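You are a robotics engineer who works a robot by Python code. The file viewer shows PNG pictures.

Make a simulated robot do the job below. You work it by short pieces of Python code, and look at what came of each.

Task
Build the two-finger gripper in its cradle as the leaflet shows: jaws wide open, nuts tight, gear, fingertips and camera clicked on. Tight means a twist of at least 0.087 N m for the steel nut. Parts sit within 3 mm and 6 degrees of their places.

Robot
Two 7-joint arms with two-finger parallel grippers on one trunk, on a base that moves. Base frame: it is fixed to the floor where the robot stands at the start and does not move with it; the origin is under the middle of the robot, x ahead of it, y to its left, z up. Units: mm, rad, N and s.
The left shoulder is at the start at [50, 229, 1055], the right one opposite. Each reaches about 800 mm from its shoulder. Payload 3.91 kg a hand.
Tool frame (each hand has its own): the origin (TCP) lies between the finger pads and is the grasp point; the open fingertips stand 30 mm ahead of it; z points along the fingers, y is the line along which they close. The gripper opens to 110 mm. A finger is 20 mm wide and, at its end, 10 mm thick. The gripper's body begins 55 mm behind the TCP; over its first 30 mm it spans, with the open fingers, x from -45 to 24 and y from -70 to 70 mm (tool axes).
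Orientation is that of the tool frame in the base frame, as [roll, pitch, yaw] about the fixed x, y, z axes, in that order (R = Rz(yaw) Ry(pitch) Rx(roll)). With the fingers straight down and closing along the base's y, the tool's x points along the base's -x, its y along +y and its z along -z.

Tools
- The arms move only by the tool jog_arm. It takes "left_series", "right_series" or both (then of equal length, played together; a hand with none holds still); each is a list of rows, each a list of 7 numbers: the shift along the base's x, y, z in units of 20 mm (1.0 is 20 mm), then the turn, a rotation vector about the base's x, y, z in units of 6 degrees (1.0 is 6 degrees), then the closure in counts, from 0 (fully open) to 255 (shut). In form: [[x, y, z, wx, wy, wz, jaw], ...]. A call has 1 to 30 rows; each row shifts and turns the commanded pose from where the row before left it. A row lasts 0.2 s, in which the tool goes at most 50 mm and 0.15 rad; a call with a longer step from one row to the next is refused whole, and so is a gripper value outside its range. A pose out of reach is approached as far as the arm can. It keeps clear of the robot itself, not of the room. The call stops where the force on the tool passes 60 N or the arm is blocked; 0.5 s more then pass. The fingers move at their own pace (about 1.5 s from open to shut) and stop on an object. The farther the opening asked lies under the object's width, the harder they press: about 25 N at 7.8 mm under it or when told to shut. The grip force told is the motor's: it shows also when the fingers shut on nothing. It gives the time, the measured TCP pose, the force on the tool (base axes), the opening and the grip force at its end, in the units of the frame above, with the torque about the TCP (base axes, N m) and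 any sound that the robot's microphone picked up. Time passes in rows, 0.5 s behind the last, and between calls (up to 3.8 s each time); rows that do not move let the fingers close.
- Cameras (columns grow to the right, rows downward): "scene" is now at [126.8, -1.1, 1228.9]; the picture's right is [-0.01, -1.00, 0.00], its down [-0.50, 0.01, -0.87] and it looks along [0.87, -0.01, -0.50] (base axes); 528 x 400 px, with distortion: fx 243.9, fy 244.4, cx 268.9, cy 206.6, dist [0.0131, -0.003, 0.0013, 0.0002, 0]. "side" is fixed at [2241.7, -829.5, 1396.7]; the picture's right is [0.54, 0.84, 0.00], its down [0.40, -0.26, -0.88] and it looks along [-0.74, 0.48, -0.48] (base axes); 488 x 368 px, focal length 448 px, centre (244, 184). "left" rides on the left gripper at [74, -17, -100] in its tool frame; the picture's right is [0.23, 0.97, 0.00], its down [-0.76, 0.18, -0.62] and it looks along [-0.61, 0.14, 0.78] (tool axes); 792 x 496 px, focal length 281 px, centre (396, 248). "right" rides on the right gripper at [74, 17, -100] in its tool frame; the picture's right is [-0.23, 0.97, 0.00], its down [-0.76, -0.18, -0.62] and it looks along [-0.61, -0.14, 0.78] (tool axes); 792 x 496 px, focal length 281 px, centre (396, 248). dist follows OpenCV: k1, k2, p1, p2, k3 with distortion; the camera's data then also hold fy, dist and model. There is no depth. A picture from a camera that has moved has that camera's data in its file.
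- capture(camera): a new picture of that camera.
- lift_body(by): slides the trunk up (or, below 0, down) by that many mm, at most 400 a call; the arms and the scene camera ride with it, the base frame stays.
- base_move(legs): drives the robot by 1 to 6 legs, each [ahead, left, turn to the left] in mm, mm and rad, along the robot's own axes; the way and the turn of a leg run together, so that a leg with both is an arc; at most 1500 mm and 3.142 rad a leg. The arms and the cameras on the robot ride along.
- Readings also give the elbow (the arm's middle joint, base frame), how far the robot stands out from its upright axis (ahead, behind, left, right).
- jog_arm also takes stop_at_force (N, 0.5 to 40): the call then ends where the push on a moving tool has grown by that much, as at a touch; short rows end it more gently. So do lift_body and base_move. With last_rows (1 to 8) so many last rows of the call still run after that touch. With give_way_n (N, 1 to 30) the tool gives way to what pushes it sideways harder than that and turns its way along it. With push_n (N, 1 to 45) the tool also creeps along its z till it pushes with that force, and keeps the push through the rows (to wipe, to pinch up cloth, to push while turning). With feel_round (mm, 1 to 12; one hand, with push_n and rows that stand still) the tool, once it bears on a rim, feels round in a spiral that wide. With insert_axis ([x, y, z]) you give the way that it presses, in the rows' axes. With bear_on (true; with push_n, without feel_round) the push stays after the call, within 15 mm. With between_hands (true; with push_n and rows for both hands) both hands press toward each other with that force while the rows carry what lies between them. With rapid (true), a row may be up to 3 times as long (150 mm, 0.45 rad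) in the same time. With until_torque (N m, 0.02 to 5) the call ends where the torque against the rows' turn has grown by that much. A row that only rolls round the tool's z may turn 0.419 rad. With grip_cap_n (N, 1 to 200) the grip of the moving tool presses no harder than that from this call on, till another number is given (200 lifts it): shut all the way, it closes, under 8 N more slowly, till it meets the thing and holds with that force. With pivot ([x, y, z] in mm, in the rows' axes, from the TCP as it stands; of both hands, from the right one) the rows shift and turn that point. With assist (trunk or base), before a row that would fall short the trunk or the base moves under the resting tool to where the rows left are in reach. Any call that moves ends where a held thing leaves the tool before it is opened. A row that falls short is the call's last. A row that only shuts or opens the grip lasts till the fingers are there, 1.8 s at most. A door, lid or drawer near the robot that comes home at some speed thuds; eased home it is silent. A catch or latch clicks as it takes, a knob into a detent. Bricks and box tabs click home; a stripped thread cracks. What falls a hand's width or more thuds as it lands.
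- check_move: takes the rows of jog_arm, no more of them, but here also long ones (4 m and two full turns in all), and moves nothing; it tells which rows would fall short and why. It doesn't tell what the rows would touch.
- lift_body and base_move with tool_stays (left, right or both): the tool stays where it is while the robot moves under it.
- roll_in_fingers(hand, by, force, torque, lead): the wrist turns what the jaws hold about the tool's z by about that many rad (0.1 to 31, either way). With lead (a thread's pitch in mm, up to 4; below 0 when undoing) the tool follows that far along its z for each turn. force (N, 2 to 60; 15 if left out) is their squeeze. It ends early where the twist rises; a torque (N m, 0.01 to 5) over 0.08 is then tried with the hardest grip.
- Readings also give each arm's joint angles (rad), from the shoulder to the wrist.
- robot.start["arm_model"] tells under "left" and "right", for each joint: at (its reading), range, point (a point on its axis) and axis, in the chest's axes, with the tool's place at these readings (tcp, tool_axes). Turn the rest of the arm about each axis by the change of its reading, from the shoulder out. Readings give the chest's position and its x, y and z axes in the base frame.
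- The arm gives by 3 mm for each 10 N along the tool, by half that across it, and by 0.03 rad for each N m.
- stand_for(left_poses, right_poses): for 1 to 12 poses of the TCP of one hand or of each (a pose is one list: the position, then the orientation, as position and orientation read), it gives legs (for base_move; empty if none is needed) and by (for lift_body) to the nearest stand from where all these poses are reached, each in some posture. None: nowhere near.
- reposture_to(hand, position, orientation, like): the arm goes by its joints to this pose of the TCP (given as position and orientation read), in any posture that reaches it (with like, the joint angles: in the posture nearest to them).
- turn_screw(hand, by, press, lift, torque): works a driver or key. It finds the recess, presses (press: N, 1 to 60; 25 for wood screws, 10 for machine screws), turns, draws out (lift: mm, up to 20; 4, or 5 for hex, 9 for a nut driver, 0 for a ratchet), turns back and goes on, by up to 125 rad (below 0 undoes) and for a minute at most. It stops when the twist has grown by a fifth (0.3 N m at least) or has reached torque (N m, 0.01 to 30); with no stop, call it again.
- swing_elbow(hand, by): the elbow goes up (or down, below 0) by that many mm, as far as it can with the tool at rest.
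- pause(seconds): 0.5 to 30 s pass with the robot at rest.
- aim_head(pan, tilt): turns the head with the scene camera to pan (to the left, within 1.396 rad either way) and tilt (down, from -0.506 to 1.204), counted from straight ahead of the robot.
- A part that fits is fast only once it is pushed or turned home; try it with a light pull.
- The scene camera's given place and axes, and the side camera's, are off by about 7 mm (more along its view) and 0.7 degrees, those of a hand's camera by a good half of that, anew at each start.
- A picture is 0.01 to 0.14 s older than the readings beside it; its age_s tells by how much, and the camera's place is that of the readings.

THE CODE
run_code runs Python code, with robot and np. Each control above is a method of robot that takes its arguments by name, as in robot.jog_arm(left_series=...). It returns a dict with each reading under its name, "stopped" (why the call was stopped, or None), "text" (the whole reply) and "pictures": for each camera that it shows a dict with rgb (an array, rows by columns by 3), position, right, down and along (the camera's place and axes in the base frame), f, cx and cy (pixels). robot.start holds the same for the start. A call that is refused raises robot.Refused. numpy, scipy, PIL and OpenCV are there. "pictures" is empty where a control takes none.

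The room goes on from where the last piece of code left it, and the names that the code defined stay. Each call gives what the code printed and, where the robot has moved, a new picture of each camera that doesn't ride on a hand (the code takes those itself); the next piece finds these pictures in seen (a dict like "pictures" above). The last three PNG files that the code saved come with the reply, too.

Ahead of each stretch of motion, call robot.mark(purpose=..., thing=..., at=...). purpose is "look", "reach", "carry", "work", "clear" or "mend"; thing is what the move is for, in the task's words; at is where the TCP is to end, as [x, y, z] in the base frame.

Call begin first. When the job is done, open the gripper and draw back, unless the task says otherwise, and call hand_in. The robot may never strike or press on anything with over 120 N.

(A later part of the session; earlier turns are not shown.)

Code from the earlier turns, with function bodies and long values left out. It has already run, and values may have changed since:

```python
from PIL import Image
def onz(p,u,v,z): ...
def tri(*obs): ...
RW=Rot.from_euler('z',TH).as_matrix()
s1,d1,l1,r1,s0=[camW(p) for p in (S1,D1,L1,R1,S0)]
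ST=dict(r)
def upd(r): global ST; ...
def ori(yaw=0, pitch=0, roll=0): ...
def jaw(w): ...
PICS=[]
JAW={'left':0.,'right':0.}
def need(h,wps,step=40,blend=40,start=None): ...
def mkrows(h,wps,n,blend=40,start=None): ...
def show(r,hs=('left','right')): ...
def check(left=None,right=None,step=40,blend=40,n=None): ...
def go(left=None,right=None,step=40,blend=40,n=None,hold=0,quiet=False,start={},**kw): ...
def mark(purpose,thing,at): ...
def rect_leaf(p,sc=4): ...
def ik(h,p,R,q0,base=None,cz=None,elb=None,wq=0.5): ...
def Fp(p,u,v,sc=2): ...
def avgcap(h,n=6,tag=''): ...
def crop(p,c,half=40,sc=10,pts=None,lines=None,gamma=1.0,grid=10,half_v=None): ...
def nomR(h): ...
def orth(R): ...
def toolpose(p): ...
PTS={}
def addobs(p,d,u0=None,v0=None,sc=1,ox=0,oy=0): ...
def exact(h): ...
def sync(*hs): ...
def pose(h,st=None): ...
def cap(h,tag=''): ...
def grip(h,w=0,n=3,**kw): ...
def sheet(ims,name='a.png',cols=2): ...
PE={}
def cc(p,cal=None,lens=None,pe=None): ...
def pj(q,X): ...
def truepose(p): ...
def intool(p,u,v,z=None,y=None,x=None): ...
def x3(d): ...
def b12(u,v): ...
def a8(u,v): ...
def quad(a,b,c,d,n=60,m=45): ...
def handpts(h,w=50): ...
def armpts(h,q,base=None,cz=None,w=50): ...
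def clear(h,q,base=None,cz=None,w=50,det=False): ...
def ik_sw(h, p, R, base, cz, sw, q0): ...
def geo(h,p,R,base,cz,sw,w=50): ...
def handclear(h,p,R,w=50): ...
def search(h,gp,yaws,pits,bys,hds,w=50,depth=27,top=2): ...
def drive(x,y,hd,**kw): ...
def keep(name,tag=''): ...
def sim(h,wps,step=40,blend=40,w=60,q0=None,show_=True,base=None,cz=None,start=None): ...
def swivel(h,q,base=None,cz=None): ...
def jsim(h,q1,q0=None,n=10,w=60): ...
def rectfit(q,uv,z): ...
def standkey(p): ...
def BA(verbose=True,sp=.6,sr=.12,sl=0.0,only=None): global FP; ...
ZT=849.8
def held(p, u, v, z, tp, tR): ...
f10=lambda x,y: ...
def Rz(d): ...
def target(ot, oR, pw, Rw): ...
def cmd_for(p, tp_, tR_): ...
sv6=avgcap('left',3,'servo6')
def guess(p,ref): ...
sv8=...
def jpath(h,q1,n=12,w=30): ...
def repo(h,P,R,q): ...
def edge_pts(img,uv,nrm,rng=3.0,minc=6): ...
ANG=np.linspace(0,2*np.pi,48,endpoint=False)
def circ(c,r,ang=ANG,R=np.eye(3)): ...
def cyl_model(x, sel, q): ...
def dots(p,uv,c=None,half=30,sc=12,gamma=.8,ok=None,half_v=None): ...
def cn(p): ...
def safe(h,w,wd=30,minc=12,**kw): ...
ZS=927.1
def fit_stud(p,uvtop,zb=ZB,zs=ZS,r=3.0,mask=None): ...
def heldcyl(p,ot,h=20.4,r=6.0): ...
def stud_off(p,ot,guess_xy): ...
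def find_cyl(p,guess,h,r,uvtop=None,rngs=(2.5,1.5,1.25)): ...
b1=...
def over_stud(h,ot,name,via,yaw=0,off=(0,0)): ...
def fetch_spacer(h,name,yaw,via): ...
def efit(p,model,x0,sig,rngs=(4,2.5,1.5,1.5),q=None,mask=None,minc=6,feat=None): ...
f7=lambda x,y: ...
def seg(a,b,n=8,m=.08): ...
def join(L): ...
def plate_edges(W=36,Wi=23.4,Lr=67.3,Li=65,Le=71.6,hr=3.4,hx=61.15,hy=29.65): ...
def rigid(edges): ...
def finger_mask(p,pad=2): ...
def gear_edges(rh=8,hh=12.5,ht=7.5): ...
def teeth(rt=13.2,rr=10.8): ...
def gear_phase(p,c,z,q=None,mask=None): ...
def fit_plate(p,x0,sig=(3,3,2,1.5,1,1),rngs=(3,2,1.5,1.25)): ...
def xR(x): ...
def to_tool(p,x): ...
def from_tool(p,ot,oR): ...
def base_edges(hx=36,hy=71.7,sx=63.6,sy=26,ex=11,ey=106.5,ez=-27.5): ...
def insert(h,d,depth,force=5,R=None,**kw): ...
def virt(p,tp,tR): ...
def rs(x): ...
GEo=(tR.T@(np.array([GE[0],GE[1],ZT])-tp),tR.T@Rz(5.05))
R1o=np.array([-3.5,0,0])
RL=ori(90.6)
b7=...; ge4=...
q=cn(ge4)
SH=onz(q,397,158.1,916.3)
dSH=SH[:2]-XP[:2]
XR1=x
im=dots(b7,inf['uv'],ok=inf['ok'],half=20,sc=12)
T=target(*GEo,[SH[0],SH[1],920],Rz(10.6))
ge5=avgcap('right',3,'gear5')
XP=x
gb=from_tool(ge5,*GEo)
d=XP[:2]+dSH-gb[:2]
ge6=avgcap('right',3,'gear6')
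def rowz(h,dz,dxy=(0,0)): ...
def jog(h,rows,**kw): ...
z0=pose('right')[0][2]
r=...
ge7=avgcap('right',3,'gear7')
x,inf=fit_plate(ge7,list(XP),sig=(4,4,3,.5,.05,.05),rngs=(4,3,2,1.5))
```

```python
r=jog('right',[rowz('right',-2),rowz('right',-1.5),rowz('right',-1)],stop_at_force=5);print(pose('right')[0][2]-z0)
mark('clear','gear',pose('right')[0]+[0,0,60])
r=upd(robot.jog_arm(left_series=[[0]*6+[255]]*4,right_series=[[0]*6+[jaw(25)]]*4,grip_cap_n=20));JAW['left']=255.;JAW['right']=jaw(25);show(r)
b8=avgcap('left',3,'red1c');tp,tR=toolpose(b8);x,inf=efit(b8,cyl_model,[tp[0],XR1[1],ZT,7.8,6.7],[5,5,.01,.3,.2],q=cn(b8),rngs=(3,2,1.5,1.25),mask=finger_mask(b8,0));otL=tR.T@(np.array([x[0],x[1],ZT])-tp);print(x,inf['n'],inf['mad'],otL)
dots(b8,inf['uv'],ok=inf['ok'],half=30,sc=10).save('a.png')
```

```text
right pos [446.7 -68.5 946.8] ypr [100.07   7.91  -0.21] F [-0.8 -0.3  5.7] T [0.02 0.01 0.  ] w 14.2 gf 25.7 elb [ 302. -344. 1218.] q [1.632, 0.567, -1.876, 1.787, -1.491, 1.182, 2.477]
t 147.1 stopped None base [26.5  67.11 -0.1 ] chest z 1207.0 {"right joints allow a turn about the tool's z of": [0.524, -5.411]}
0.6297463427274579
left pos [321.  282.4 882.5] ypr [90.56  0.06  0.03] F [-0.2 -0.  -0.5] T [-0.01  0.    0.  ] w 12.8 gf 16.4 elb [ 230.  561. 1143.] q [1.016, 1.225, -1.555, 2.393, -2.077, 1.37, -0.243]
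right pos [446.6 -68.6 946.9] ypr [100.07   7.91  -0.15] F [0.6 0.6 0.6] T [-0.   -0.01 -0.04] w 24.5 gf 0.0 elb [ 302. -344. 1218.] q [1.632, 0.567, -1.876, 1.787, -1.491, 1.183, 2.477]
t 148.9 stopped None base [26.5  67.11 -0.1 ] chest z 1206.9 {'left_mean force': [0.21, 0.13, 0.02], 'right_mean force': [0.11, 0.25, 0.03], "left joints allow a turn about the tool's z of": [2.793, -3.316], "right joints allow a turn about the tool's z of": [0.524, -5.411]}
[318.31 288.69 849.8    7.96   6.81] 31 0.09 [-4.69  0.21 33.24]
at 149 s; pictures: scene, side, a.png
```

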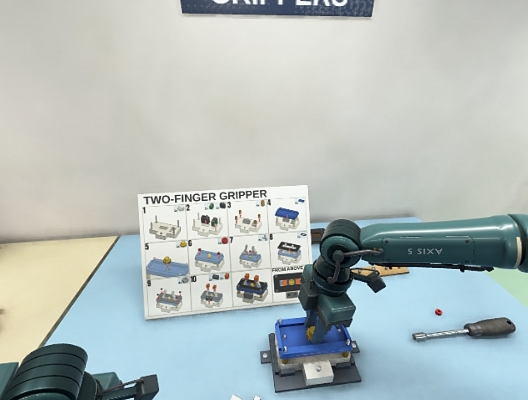

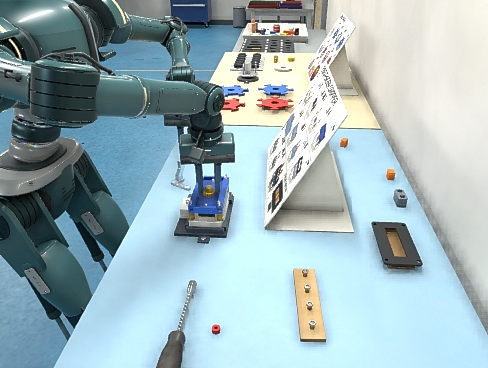

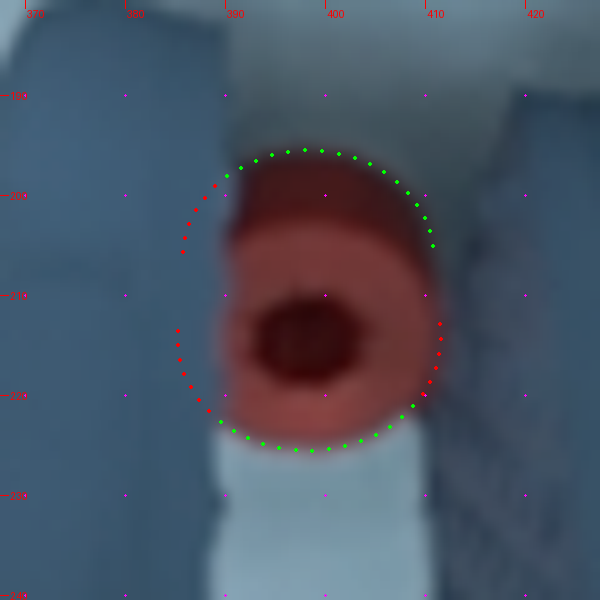

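```python
def PW(x,y,z,XP_=None):
    X=XP if XP_ is None else XP_;return np.array([X[0],X[1],0])+Rz(X[3]-90)@np.array([x,y,z])
pinL=PW(0,56.3,915.5);R2=PTS['red2']
sync('right');g0=pose('right')[0];p0=pose('left')[0]
wr=[(g0+[0,0,50],None,25),((500,-300,990),ori(92),26),((R2[0],R2[1]+3.5,960),RL,26),((R2[0],R2[1]+3.5,915),RL,26)]
TL=pinL+[0,0,17]-RL@otL
wl=[(p0+[0,0,60],None),((440,150,990),RL),(TL+[0,10,18],RL),(TL,RL)]
if safe('right',wr,26) and safe('left',wl,14):
    mark('carry','red ring',TL-[0,0,25])
    go(left=wl,right=wr)
    b9=avgcap('left',3,'pinL');c1=avgcap('right',3,'red2a')
    x,inf=fit_plate(b9,list(XP),sig=(4,4,1,.5,.05,.05),rngs=(5,3,2,1.5));print(x,inf['n'],inf['mad']);XPl=x
    sheet([dots(b9,inf['uv'],ok=inf['ok'],c=(400,130),half=110,half_v=130,sc=4),crop(b9,(398,195),28,14,half_v=36,gamma=.7)],'a.png')
```

```text
14 rows: every row is in reach
min clearance 122 at 0 q [ 1.58  0.95 -1.93  1.22 -1.44  1.24  1.71]
14 rows: left hand would fall short: row 11, 12, 13, 14 (row 11: the arm would meet the other arm; short by 16.0 mm and 0.0 rad; the last pose is in reach with the trunk moved by -150.0 mm; with assist the robot looks for a place from which the rows are in reach)
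min clearance 129 at 13 q [ 1.34  0.14 -1.46  1.55 -1.8   1.64 -0.07]
at 149 s; pictures: scene, side
```

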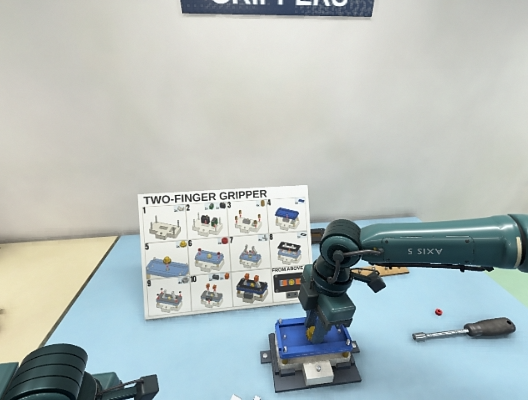

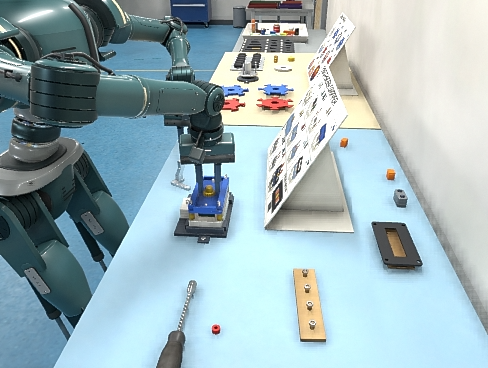

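```python
def safe2(left=None,right=None,wd=30,minc=12,**kw):
    ok=True
    for h,w in(('left',left),('right',right)):
        if not w: continue
        n=need(h,w,kw.get('step',40),kw.get('blend',40));rows,path=mkrows(h,w,n,kw.get('blend',40));q=np.array(ST[h+'_joint angles']);cl=[]
        for p,R in path:
            q,e=ik(h,p,R,q);cl.append(min(clear(h,q,None,None,wd),min(handclear(h,p,R,wd)[:2])))
        print(h,'min clearance',round(min(cl)),'at',int(np.argmin(cl)),'q',q.round(2));ok&=min(cl)>=minc
    c=check(left=left,right=right,**kw);return ok and 'every row' in c['text']
if safe2(wl,wr):
    mark('carry','red ring',TL-[0,0,25])
    go(left=wl,right=wr)
    b9=avgcap('left',3,'pinL');c1=avgcap('right',3,'red2a')
    x,inf=fit_plate(b9,list(XP),sig=(4,4,1,.5,.05,.05),rngs=(5,3,2,1.5));print(x,inf['n'],inf['mad']);XPl=x
    sheet([dots(b9,inf['uv'],ok=inf['ok'],c=(400,130),half=110,half_v=130,sc=4),crop(b9,(398,195),28,14,half_v=36,gamma=.7)],'a.png')
```

```text
left min clearance 122 at 13 q [ 1.34  0.14 -1.46  1.55 -1.8   1.64 -0.07]
right min clearance 120 at 0 q [ 1.58  0.95 -1.93  1.22 -1.44  1.24  1.71]
14 rows: every row is in reach
left pos [447.6 -17.2 965.3] ypr [90.56  0.06  0.03] F [ 0.   0.1 -0.6] T [ 0.01 -0.03  0.  ] w 12.8 gf 16.4 elb [ 400.  280. 1141.] q [1.339, 0.134, -1.452, 1.529, -1.805, 1.644, -0.087]
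right pos [ 510.7 -399.8  910.6] ypr [90.96 -0.17  0.09] F [-0.2  0.6  0.4] T [-0.02 -0.01 -0.01] w 25.2 gf 0.2 elb [ 226. -422. 1197.] q [1.548, 0.925, -1.902, 1.194, -1.454, 1.243, 1.705]
t 152.1 stopped None base [26.5  67.11 -0.1 ] chest z 1206.9 {"left joints allow a turn about the tool's z of": [2.793, -3.142], "right joints allow a turn about the tool's z of": [1.222, -4.712]}
[446.38 -62.67 916.61  90.46  -0.05   0.01] 81 0.28
at 152 s; pictures: scene, side, a.png
```

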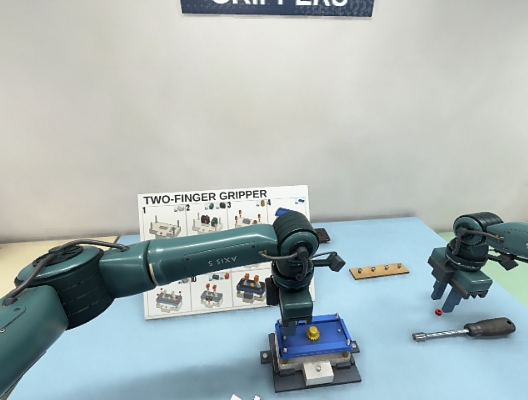

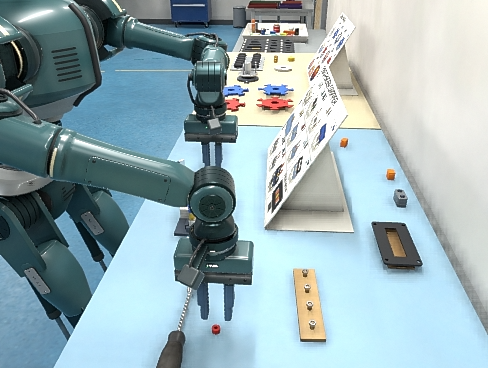

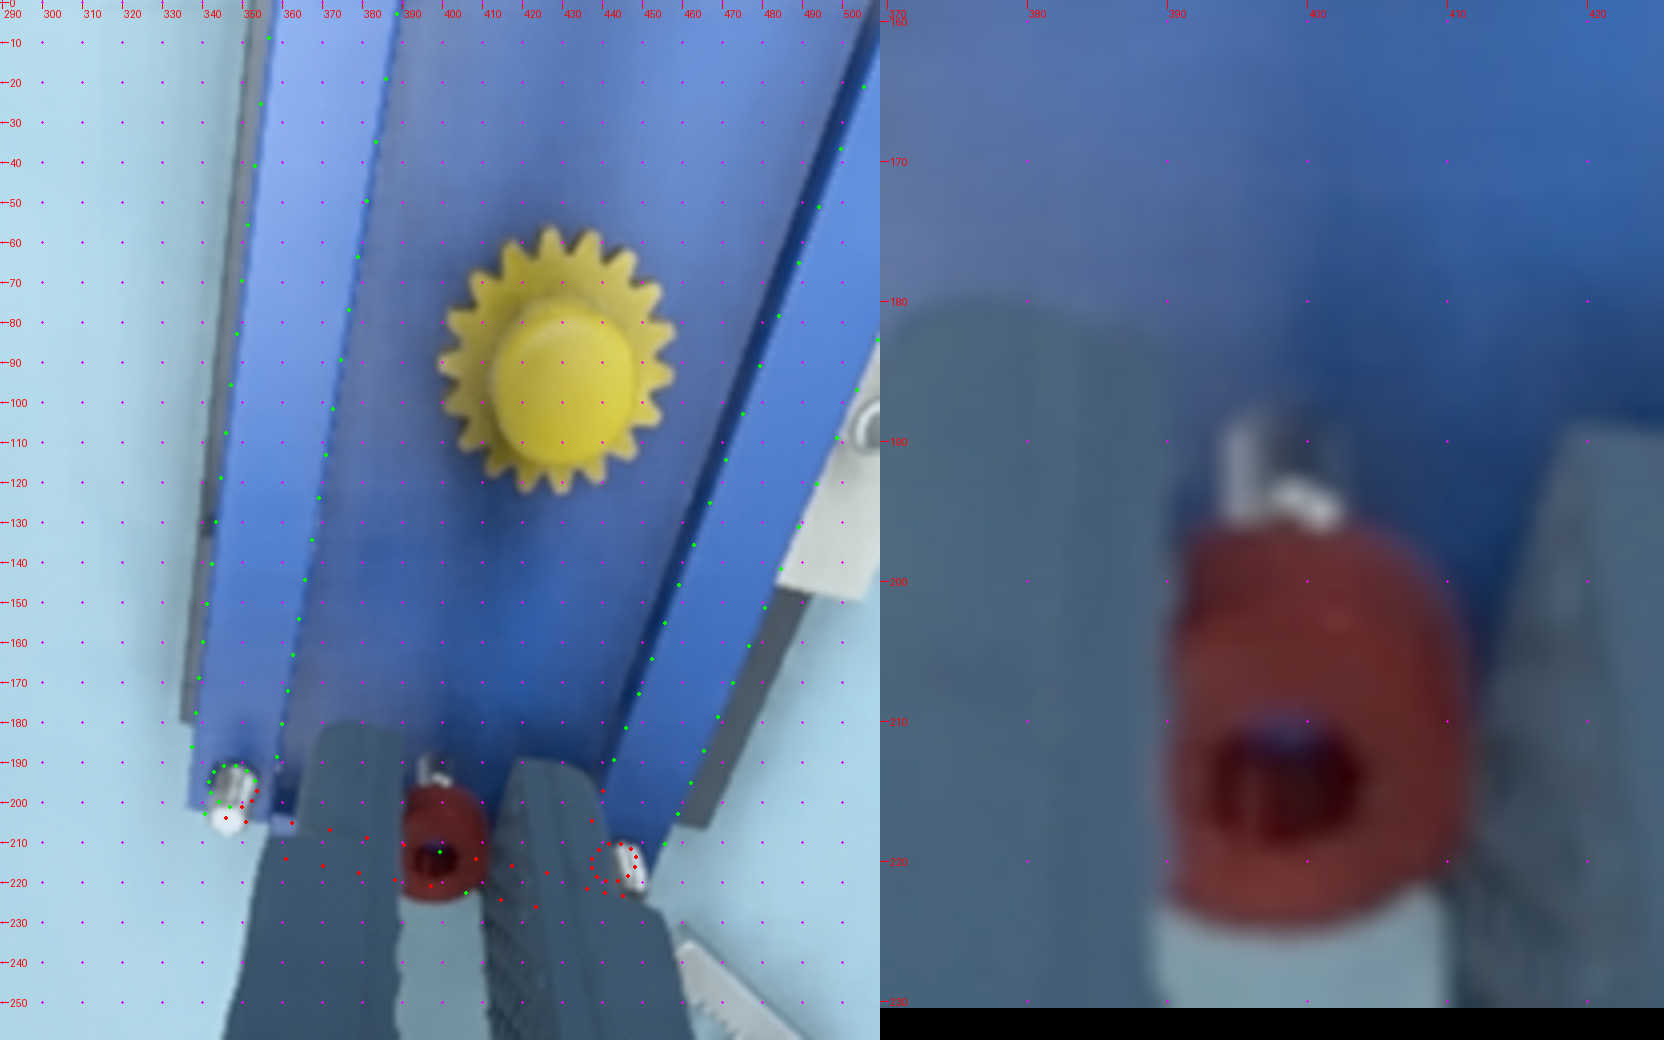

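```python
q=cn(b9);ZF=907.7
def fit_circle(p,uv,z,r,sr=.3,q=None,mask=None,rngs=(1.5,1.25)):
    q=q or cn(p);P0=onz(q,*uv,z);x,inf=efit(p,rigid(lambda r:circ((0,0,0),r,ANG)),[P0[0],P0[1],z,0,0,0,r],[2,2,.01,.01,.01,.01,sr],q=q,rngs=rngs,mask=mask);return x[:3],x[6],inf['mad']
pin1=onz(q,398.3,191.0,ZF);st=fit_circle(b9,(346.2,204.3),ZS,2.2);gh=fit_circle(b9,(430.2,97.3),927.0,7.8)
print(pin1,st,gh);print('pin by stud',st[0][:2]+(Rz(.6)@[-29.4,-4.8,0])[:2],'pin by gear',gh[0][:2]-dSH+(Rz(.6)@[0,56.3,0])[:2])
tp,tR=toolpose(b9);o2,inf2=heldcyl(b9,otL,7.9,6.8);print('ring',o2,tp+tR@o2,gear_phase(b9,gh[0],915.2)[1][0])
P0=onz(cn(c1),397,185,858)
best=min([efit(c1,cyl_model,[R2[0]+dx,R2[1]+dy,ZT,7.9,6.8],[5,5,.01,.3,.2],q=cn(c1),rngs=(2.5,1.5,1.25)) for dx in(-2,0,2) for dy in(-2,0,2)],key=lambda t:t[1]['mad']+3*(1-t[1]['n']/t[1]['N']));print(best[0],best[1]['mad'],pose('right')[0]);XR2=best[0]
dots(c1,best[1]['uv'],ok=best[1]['ok'],half=25,sc=10).save('a.png')
```

```text
[446.04  -6.98 907.7 ] (array([474.96,  -1.9 , 927.1 ]), np.float64(2.136146069402895), 0.14) (array([445.66, -64.64, 927.  ]), np.float64(7.768692396855155), 0.24)
pin by stud [445.62  -7.01] pin by gear [445.96  -7.14]
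ring [-4.6   0.37 33.24] [446.97 -10.81 933.18] (18, np.float64(40.4), np.float64(-9.7))
[ 508.17 -403.03  849.8     7.99    6.92] 0.07 [ 509.97 -400.55  911.07]
at 152 s; pictures: a.png
```

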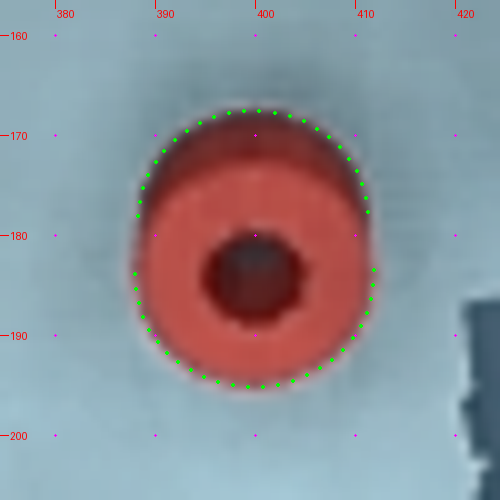

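```python
pinxy=np.array([445.9,-7.03]);dG=pinxy-gh[0][:2];dS=pinxy-st[0][:2];otL=o2
bot=tp+tR@otL
go(left=[(tp+[pinxy[0]-bot[0],pinxy[1]-bot[1],918.3-bot[2]],RL)],right=[((XR2[0],XR2[1]+4,883),RL,23)],step=12)
b10=avgcap('left',3,'pinL2');q=cn(b10)
gh2=fit_circle(b10,pj(q,gh[0])[0],927.0,7.8,rngs=(4,2.5,1.5,1.25));st2=fit_circle(b10,pj(q,st[0]+gh2[0]-gh[0])[0],ZS,2.2,rngs=(2,1.5,1.25))
tp,tR=toolpose(b10);bot=tp+tR@otL;print(gh2,st2,gh2[0][:2]+dG,st2[0][:2]+dS,bot,pose('right')[0])
crop(b10,(398,195),65,6,half_v=40,gamma=.7,pts=pj(q,[st2[0],np.r_[gh2[0][:2]+dG,915.5]])).save('a.png')
```

```text
left pos [446.8 -11.4 951.1] ypr [90.56  0.06  0.03] F [ 0.3 -0.1 -0.2] T [ 0.06 -0.01 -0.01] w 12.8 gf 16.0 elb [ 397.  285. 1127.] q [1.321, 0.152, -1.466, 1.545, -1.82, 1.627, -0.086]
right pos [ 507.9 -399.   882.7] ypr [90.68  0.11 -0.26] F [-0.2  0.2 -0.3] T [-0.03  0.    0.01] w 22.9 gf 0.0 elb [ 230. -419. 1188.] q [1.534, 0.911, -1.965, 1.183, -1.422, 1.166, 1.707]
t 153.5 stopped None base [26.5  67.11 -0.1 ] chest z 1203.3 {"left joints allow a turn about the tool's z of": [2.793, -3.316], "right joints allow a turn about the tool's z of": [1.222, -4.712]}
(array([444.16, -64.52, 927.  ]), np.float64(7.7188463435070975), 0.28) (array([473.02,  -2.6 , 927.1 ]), np.float64(2.067652645439937), 0.13) [444.39  -6.91] [443.95  -7.73] [443.47  -5.69 917.31] [ 507.94 -399.02  882.7 ]
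at 154 s; pictures: scene, side, a.png
```

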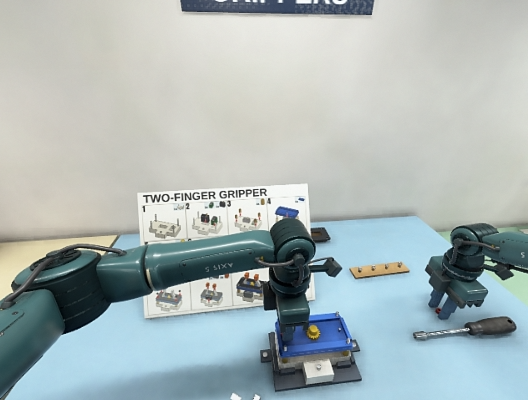

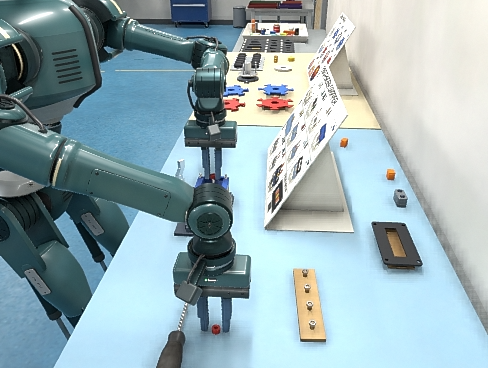

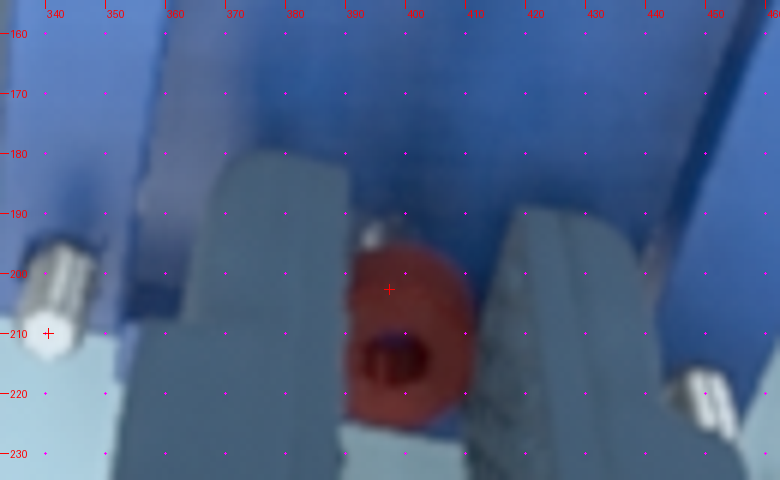

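```python
r=insert('left',(.7,-1.15),12,force=4)
b11=avgcap('left',3,'pinL3');print('ring bottom z',pose('left')[0][2]-otL[2])
crop(b11,(398,195),65,6,half_v=40,gamma=.7).save('a.png')
```

```text
left pos [447.2 -12.9 940.5] ypr [90.56  0.06  0.03] F [-0.1 -0.3  0.3] T [ 0.01 -0.01  0.02] w 12.8 gf 16.6 elb [ 397.  283. 1123.] q [1.307, 0.147, -1.48, 1.531, -1.834, 1.607, -0.093]
t 155.2 stopped stopped in row 5 (left hand): the force on the tool changed by as much as was asked; the commanded pose now lies on the row's line, as far along as the tool got base [26.5  67.11 -0.1 ] chest z 1203.3 {"left joints allow a turn about the tool's z of": [2.793, -3.316], 'stopped in row 5 (left hand)': "the force on the tool changed by as much as was asked; the commanded pose now lies on the row's line, as far along as the tool got"}
went [  2.55  -1.9  -10.79] [90.52 -0.17 -0.03]
ring bottom z 906.5325046301285
at 155 s; pictures: scene, side, a.png
```

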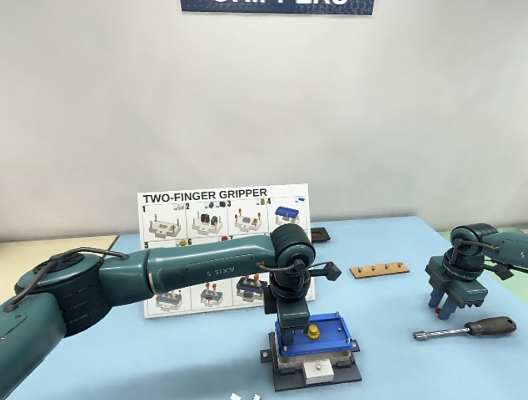

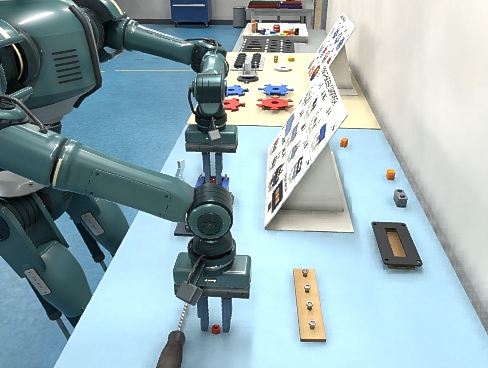

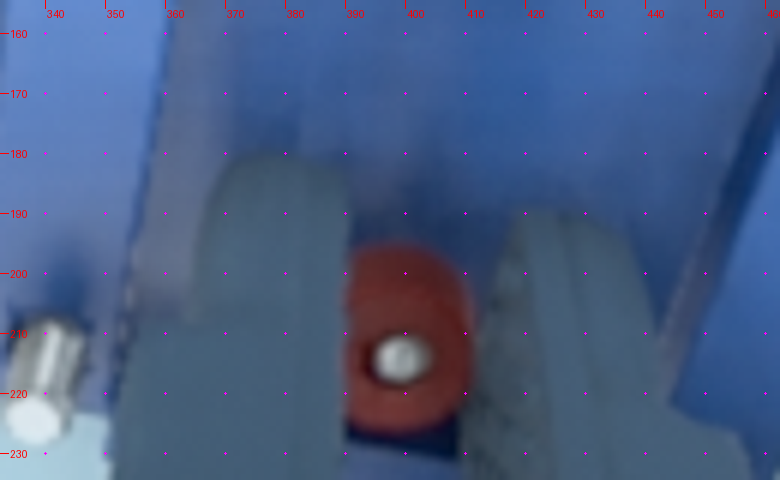

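```python
mark('clear','red ring',pose('left')[0]+[0,0,60])
r=upd(robot.jog_arm(left_series=[[0]*6+[jaw(19)]]*4,right_series=[[0]*6+[255]]*4,grip_cap_n=20));JAW['right']=255.;JAW['left']=jaw(19);show(r)
c2=avgcap('right',3,'red2b');tp,tR=toolpose(c2);x,inf=efit(c2,cyl_model,[tp[0],tp[1]-4,ZT,7.9,6.85],[5,5,.01,.3,.2],q=cn(c2),rngs=(3,2,1.5,1.25),mask=finger_mask(c2,0));otR=tR.T@(np.array([x[0],x[1],ZT])-tp);print(x,inf['n'],inf['mad'],otR)
sheet([crop(l1,(358,36),38,9),crop(l1,(643,122),38,9),crop(s1,(219,343),30,11),crop(sv8,(528,282),42,8),dots(c2,inf['uv'],ok=inf['ok'],half=25,sc=8)],'a.png',2)
```

```text
left pos [447.3 -12.3 940.2] ypr [90.56  0.06  0.03] F [ 0.3  0.1 -0.3] T [ 0.02  0.02 -0.01] w 19.3 gf 0.0 elb [ 397.  283. 1123.] q [1.307, 0.147, -1.48, 1.529, -1.834, 1.607, -0.096]
right pos [ 508.2 -398.8  882.6] ypr [90.68  0.11 -0.26] F [-0.6 -0.4 -0.2] T [ 0.01 -0.01 -0.02] w 12.5 gf 18.3 elb [ 227. -420. 1186.] q [1.532, 0.909, -1.965, 1.183, -1.422, 1.168, 1.707]
t 156.7 stopped None base [26.5  67.11 -0.1 ] chest z 1203.3 {'left_mean force': [-0.03, -0.03, 0.0], 'right_mean force': [0.08, -0.01, -0.06], "left joints allow a turn about the tool's z of": [2.793, -3.316], "right joints allow a turn about the tool's z of": [1.222, -4.712]}
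[ 508.97 -402.79  849.8     8.08    7.  ] 36 0.08 [ 3.51 -0.14 34.73]
at 157 s; pictures: scene, side, a.png
```

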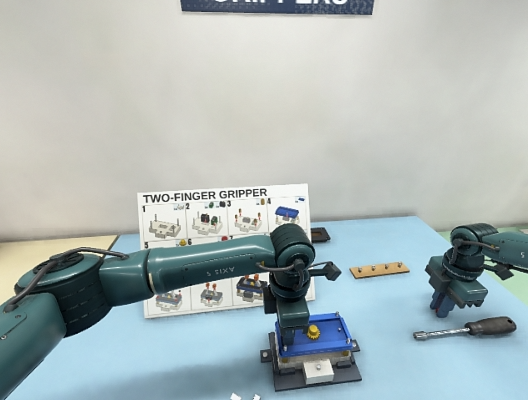

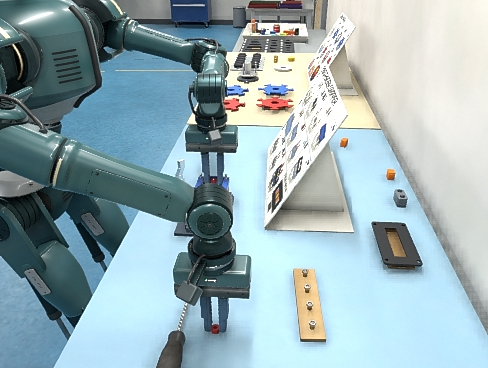

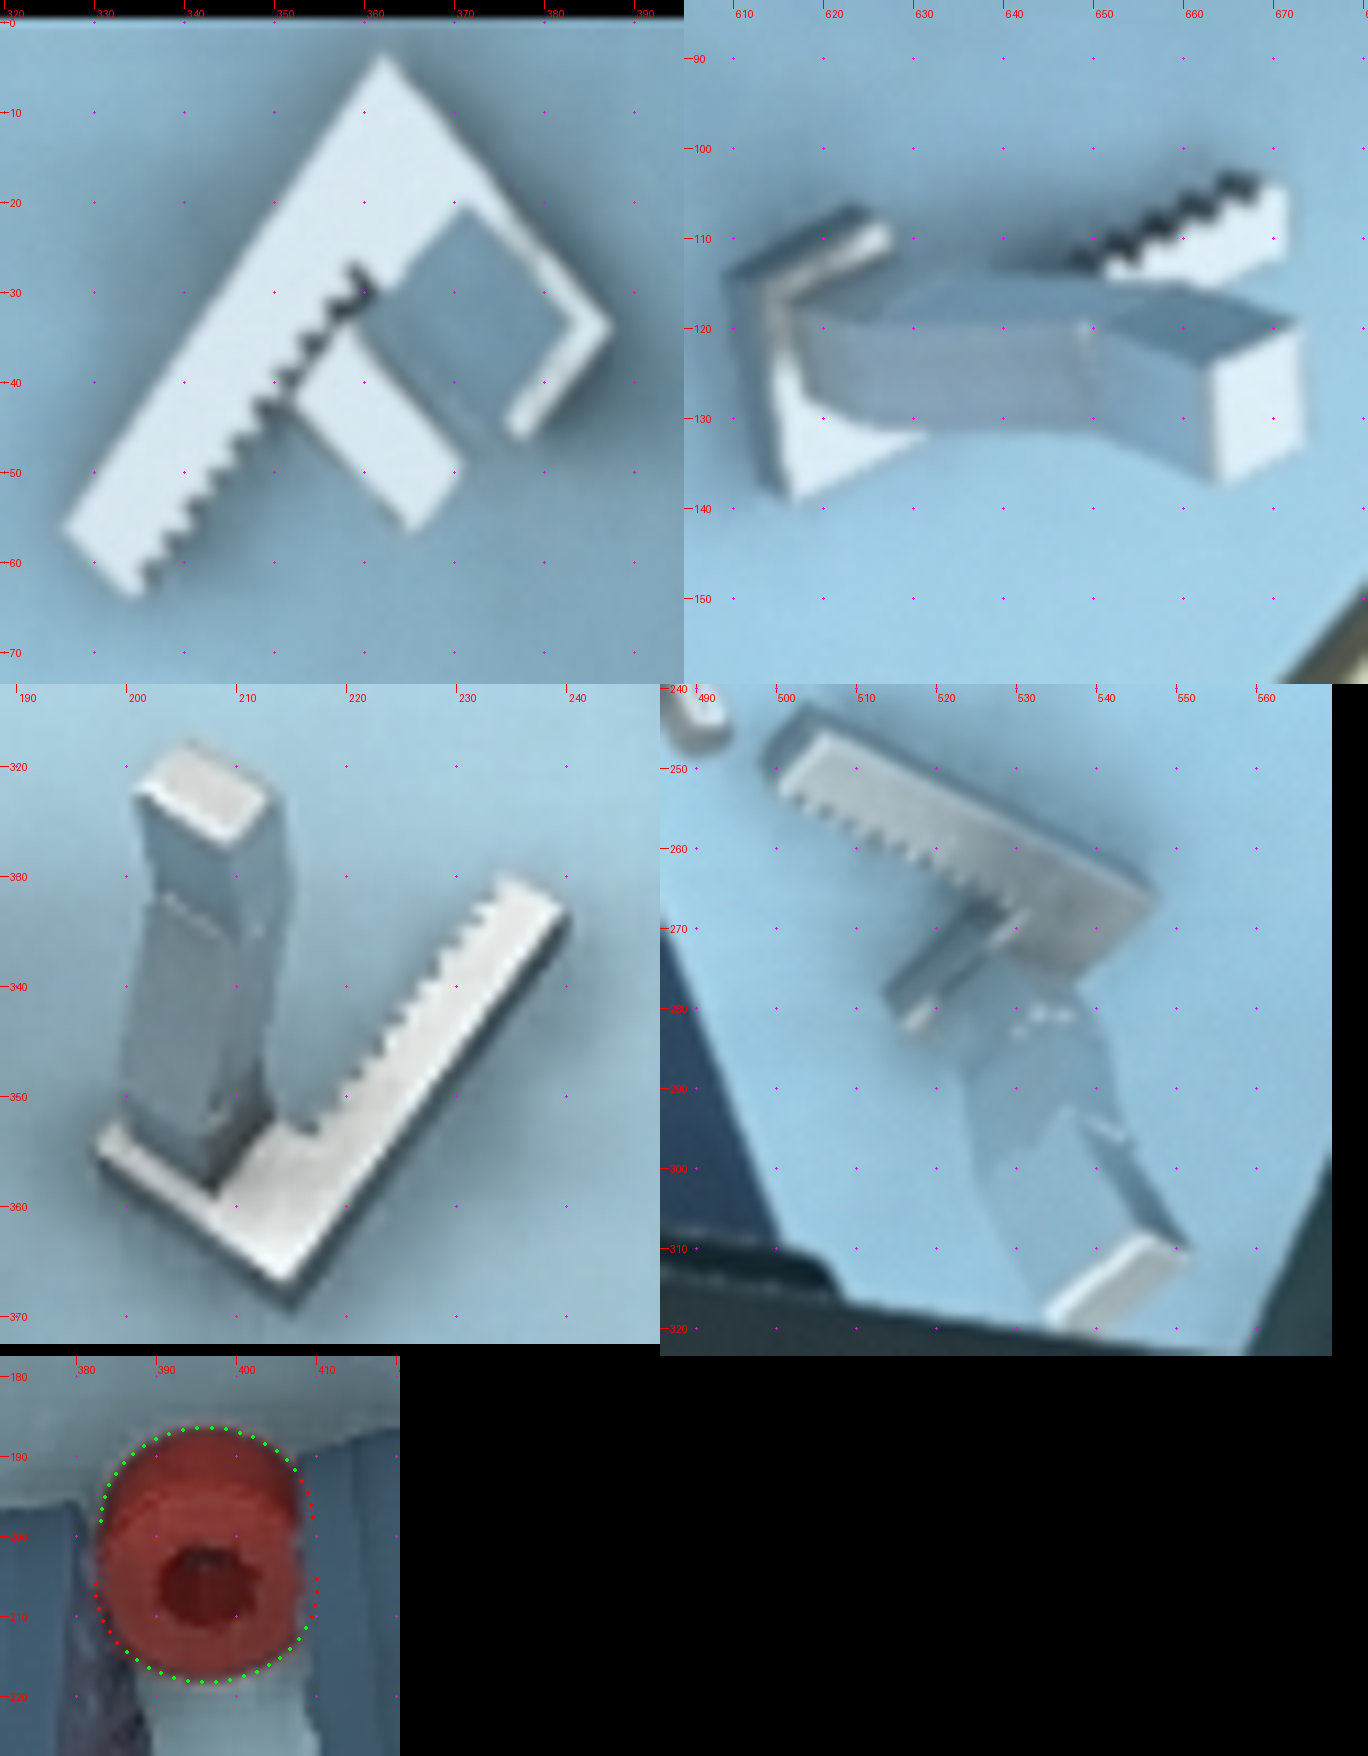

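```python
PE[sv8['id']]=PE[sv6['id']].copy();ql,qs,q8=cc(l1),cc(s1),cc(sv8)
for n,a,b_,c in[('A',(362,3.3),(214.3,367.5),(548,266.7)),('B',(326.2,56.2),(240,333),(505.7,245)),('D',(387.8,33.8),(197,354.3),None),('t1',(358.3,34),(209,327.7),(552,310.5)),('t2',(371.3,49),(200.5,322.3),None),('t3',(365.3,57),(205.5,317.7),(533,318)),('t4',(351.8,42),(213.5,323),(545.5,307.7))]:
    print(n,tri((ql,*a),(qs,*b_),*([(q8,*c)] if c else [])))
zt=856.8;A_,B_,D_,E_,Bi=[onz(ql,*uv,zt) for uv in[(362,3.3),(326.2,56.2),(387.8,33.8),(377.3,47),(334.7,64)]]
e1=(B_-A_)/np.linalg.norm(B_-A_);e2=np.cross([0,0,1],e1);print('dir',np.degrees(np.arctan2(e1[1],e1[0])),[((P-A_)@e1,(P-A_)@e2) for P in(B_,D_,E_,Bi)])
for z in(915,919,923): print(z,[(round((P-A_)@e1,1),round((P-A_)@e2,1)) for P in[onz(ql,*uv,z) for uv in[(358.3,34),(371.3,49),(365.3,57),(351.8,42)]]])
print('jaw1',[onz(ql,*uv,zt).round(1) for uv in[(616.8,139.6),(671.8,112),(613.3,115.5)]],[onz(cn(b1),*uv,zt).round(1) for uv in[(431.3,249),(457.5,236)]],tri((ql,664.3,137.5),(cn(b1),458.3,289.3)),tri((ql,663,124),(cn(b1),472.3,283)))
```

```text
A (array([320.74,  75.82, 856.78]), [0.7, 0.3, 0.5])
B (array([372.41,  44.81, 856.48]), [0.5, 0.1, 0.5])
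D (array([338.96, 105.47, 856.41]), [0.1, 0.1])
t1 (array([341.89,  81.07, 914.37]), [0.9, 0.1, 0.9])
t2 (array([350.41,  94.72, 914.32]), [0.4, 0.4])
t3 (array([357.24,  89.76, 914.8 ]), [0.6, 0.2, 0.4])
t4 (array([348.99,  76.41, 914.53]), [0.7, 0.1, 0.6])
dir -31.04730945923922 [(np.float64(59.914188004772754), np.float64(-6.312566035314942e-16)), (np.float64(-0.299605255279259), np.float64(34.34999917839743)), (np.float64(15.545677496917866), np.float64(33.99629197778661)), (np.float64(59.26990126880481), np.float64(10.775804601689414))]
915 [(np.float64(15.3), np.float64(15.7)), (np.float64(15.5), np.float64(30.8)), (np.float64(23.7), np.float64(30.8)), (np.float64(23.6), np.float64(15.2))]
919 [(np.float64(14.9), np.float64(15.9)), (np.float64(15.1), np.float64(30.8)), (np.float64(23.2), np.float64(30.8)), (np.float64(23.1), np.float64(15.4))]
923 [(np.float64(14.5), np.float64(16.1)), (np.float64(14.7), np.float64(30.8)), (np.float64(22.7), np.float64(30.8)), (np.float64(22.6), np.float64(15.6))]
jaw1 [array([377.1, 412. , 856.8]), array([334.1, 453.1, 856.8]), array([353.5, 387.5, 856.8])] [array([375.6, 411.6, 856.8]), array([351.9, 388.1, 856.8])] (array([355.05, 408.57, 918.25]), [0.1, 0.1]) (array([344.17, 397.98, 917.09]), [0.5, 0.5])
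at 157 s; pictures: none, as the robot has not moved
```

```python
import inspect
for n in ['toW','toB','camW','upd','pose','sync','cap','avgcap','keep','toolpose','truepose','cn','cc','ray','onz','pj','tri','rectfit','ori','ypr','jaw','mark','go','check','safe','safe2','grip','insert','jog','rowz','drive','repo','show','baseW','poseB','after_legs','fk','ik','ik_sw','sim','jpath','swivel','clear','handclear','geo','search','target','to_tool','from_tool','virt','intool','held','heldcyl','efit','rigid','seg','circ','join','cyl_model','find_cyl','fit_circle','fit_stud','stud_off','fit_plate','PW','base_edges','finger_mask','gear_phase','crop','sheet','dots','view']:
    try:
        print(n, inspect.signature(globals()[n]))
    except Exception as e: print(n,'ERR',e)
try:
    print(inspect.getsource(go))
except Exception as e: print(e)
print(ST.keys())
print(pose('left'),pose('right'))
print(XP, otR)
```

```text
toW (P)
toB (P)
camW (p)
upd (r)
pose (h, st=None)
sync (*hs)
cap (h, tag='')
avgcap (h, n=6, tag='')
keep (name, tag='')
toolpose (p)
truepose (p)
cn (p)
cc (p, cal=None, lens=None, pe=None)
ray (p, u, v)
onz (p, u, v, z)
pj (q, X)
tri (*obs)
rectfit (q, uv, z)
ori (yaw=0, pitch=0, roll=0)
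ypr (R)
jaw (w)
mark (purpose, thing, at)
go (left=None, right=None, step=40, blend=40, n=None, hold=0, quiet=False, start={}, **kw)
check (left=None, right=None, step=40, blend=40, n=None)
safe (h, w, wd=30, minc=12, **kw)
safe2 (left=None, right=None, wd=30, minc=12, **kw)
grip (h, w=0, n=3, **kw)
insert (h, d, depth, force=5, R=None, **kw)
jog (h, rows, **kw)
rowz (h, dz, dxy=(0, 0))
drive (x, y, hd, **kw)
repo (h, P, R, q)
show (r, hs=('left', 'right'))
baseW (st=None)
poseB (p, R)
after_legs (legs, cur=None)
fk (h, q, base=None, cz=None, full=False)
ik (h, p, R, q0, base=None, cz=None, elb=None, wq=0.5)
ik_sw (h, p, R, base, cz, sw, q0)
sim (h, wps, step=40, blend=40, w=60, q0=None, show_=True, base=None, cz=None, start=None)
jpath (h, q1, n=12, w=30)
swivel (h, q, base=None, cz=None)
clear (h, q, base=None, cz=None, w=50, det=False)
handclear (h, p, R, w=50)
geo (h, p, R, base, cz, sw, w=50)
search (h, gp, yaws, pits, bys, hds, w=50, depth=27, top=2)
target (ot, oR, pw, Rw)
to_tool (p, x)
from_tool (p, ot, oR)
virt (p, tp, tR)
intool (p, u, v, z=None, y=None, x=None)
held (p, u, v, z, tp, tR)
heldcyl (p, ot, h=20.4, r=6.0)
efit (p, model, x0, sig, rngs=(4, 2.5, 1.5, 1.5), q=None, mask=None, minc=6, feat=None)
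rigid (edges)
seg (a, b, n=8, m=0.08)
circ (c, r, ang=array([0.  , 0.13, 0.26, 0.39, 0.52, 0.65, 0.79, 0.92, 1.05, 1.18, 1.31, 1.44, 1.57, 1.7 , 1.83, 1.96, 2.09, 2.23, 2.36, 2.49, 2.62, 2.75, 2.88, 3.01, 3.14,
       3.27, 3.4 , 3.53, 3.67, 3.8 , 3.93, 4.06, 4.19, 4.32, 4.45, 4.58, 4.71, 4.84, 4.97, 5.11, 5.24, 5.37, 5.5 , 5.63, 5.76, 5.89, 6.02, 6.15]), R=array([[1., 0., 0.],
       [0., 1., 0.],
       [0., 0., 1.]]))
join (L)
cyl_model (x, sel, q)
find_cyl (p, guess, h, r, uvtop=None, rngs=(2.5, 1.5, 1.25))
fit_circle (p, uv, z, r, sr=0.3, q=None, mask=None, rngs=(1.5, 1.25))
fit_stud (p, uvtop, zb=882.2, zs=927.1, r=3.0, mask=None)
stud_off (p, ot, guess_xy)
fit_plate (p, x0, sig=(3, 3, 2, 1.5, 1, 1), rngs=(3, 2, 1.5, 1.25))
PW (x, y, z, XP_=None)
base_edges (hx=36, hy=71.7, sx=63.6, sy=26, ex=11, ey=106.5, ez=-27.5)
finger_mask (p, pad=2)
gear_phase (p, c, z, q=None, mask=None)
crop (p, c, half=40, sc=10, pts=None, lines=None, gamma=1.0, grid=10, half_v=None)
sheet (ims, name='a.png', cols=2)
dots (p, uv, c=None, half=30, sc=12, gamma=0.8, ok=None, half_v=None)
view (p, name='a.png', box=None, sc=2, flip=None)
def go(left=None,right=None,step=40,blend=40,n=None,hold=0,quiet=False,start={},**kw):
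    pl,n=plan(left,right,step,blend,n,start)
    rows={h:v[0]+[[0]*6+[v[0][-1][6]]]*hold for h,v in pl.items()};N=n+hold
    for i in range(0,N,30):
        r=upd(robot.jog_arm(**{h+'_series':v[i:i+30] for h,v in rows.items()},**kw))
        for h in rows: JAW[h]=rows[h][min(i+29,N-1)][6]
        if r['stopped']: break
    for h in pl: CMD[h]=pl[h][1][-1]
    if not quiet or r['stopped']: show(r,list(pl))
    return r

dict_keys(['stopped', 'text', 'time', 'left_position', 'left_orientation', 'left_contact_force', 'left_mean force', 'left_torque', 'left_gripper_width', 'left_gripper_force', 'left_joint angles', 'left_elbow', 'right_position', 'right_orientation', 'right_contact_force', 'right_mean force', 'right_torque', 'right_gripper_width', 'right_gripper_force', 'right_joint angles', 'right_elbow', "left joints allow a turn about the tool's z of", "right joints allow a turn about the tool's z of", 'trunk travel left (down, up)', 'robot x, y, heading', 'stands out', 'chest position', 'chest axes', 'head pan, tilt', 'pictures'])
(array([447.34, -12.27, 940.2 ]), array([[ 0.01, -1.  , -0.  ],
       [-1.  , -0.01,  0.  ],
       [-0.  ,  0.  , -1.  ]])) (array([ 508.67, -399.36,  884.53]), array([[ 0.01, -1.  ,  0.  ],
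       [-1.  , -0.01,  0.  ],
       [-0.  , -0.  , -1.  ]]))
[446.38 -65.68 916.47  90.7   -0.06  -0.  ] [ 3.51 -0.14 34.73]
at 157 s; pictures: none, as the robot has not moved
```

```python
pl_=avgcap('left',3,'ring1 released');pr_=avgcap('right',3,'ring2 held')
ps=robot.capture(camera='scene')['pictures']['scene'];pd=robot.capture(camera='side')['pictures']['side']
sheet([Image.fromarray(pl_['rgb']),Image.fromarray(pr_['rgb']),Image.fromarray(ps['rgb']).resize((792,600),Image.LANCZOS),Image.fromarray(pd['rgb']).resize((792,597),Image.LANCZOS)],'a.png')
print([(p['id'],p['cam'],p['tag']) for p in PICS])
```

```text
[(0, 'left', 'first'), (1, 'right', 'first'), (2, 'left', 'leaflet'), (3, 'right', 'start2'), (4, 'left', 'leaf'), (5, 'right', 'green1'), (6, 'right', 'green2'), (7, 'right', 'green3'), (8, 'right', 'green4'), (9, 'right', 'green5'), (10, 'right', 'green6'), (11, 'side', 'side0'), (12, 'scene', 'scene0'), (13, 'scene', 'scene1'), (14, 'right', 'after green'), (15, 'scene', 'sideways'), (16, 'left', 'high'), (17, 'left', 'servo1'), (18, 'left', 'servo2'), (19, 'left', 'servo3'), (20, 'left', 'servo4'), (21, 'left', 'servo5'), (22, 'left', 'servo6'), (23, 'left', 'servo7'), (24, 'left', 'after servo'), (25, 'scene', 'B high'), (26, 'left', 'sp4a'), (27, 'left', 'sp4b'), (28, 'left', 'stud fl'), (29, 'right', 'sp3a'), (30, 'left', 'stud fl2'), (31, 'left', 'sp on'), (32, 'right', 'sp3b'), (33, 'left', 'blue1'), (34, 'right', 'stud Tnl'), (35, 'right', 'sp on'), (36, 'right', 'sp2a'), (37, 'right', 'sp2b'), (38, 'right', 'stud Tnr'), (39, 'right', 'stuck'), (40, 'right', 'sp1a'), (41, 'right', 'sp1b'), (42, 'right', 'stud Tfr'), (43, 'right', 'stuck2'), (44, 'left', 'blue2'), (45, 'right', 'gear1'), (46, 'left', 'blue3'), (47, 'right', 'gear2'), (48, 'left',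 'blue4'), (49, 'left', 'blue5'), (50, 'right', 'gear3'), (51, 'left', 'red1a'), (52, 'right', 'gear4'), (53, 'left', 'red1b'), (54, 'right', 'gear5'), (55, 'right', 'gear6'), (56, 'right', 'gear7'), (57, 'left', 'red1c'), (58, 'left', 'pinL'), (59, 'right', 'red2a'), (60, 'left', 'pinL2'), (61, 'left', 'pinL3'), (62, 'right', 'red2b'), (63, 'left', 'ring1 released'), (64, 'right', 'ring2 held')]
at 157 s; pictures: a.png
```

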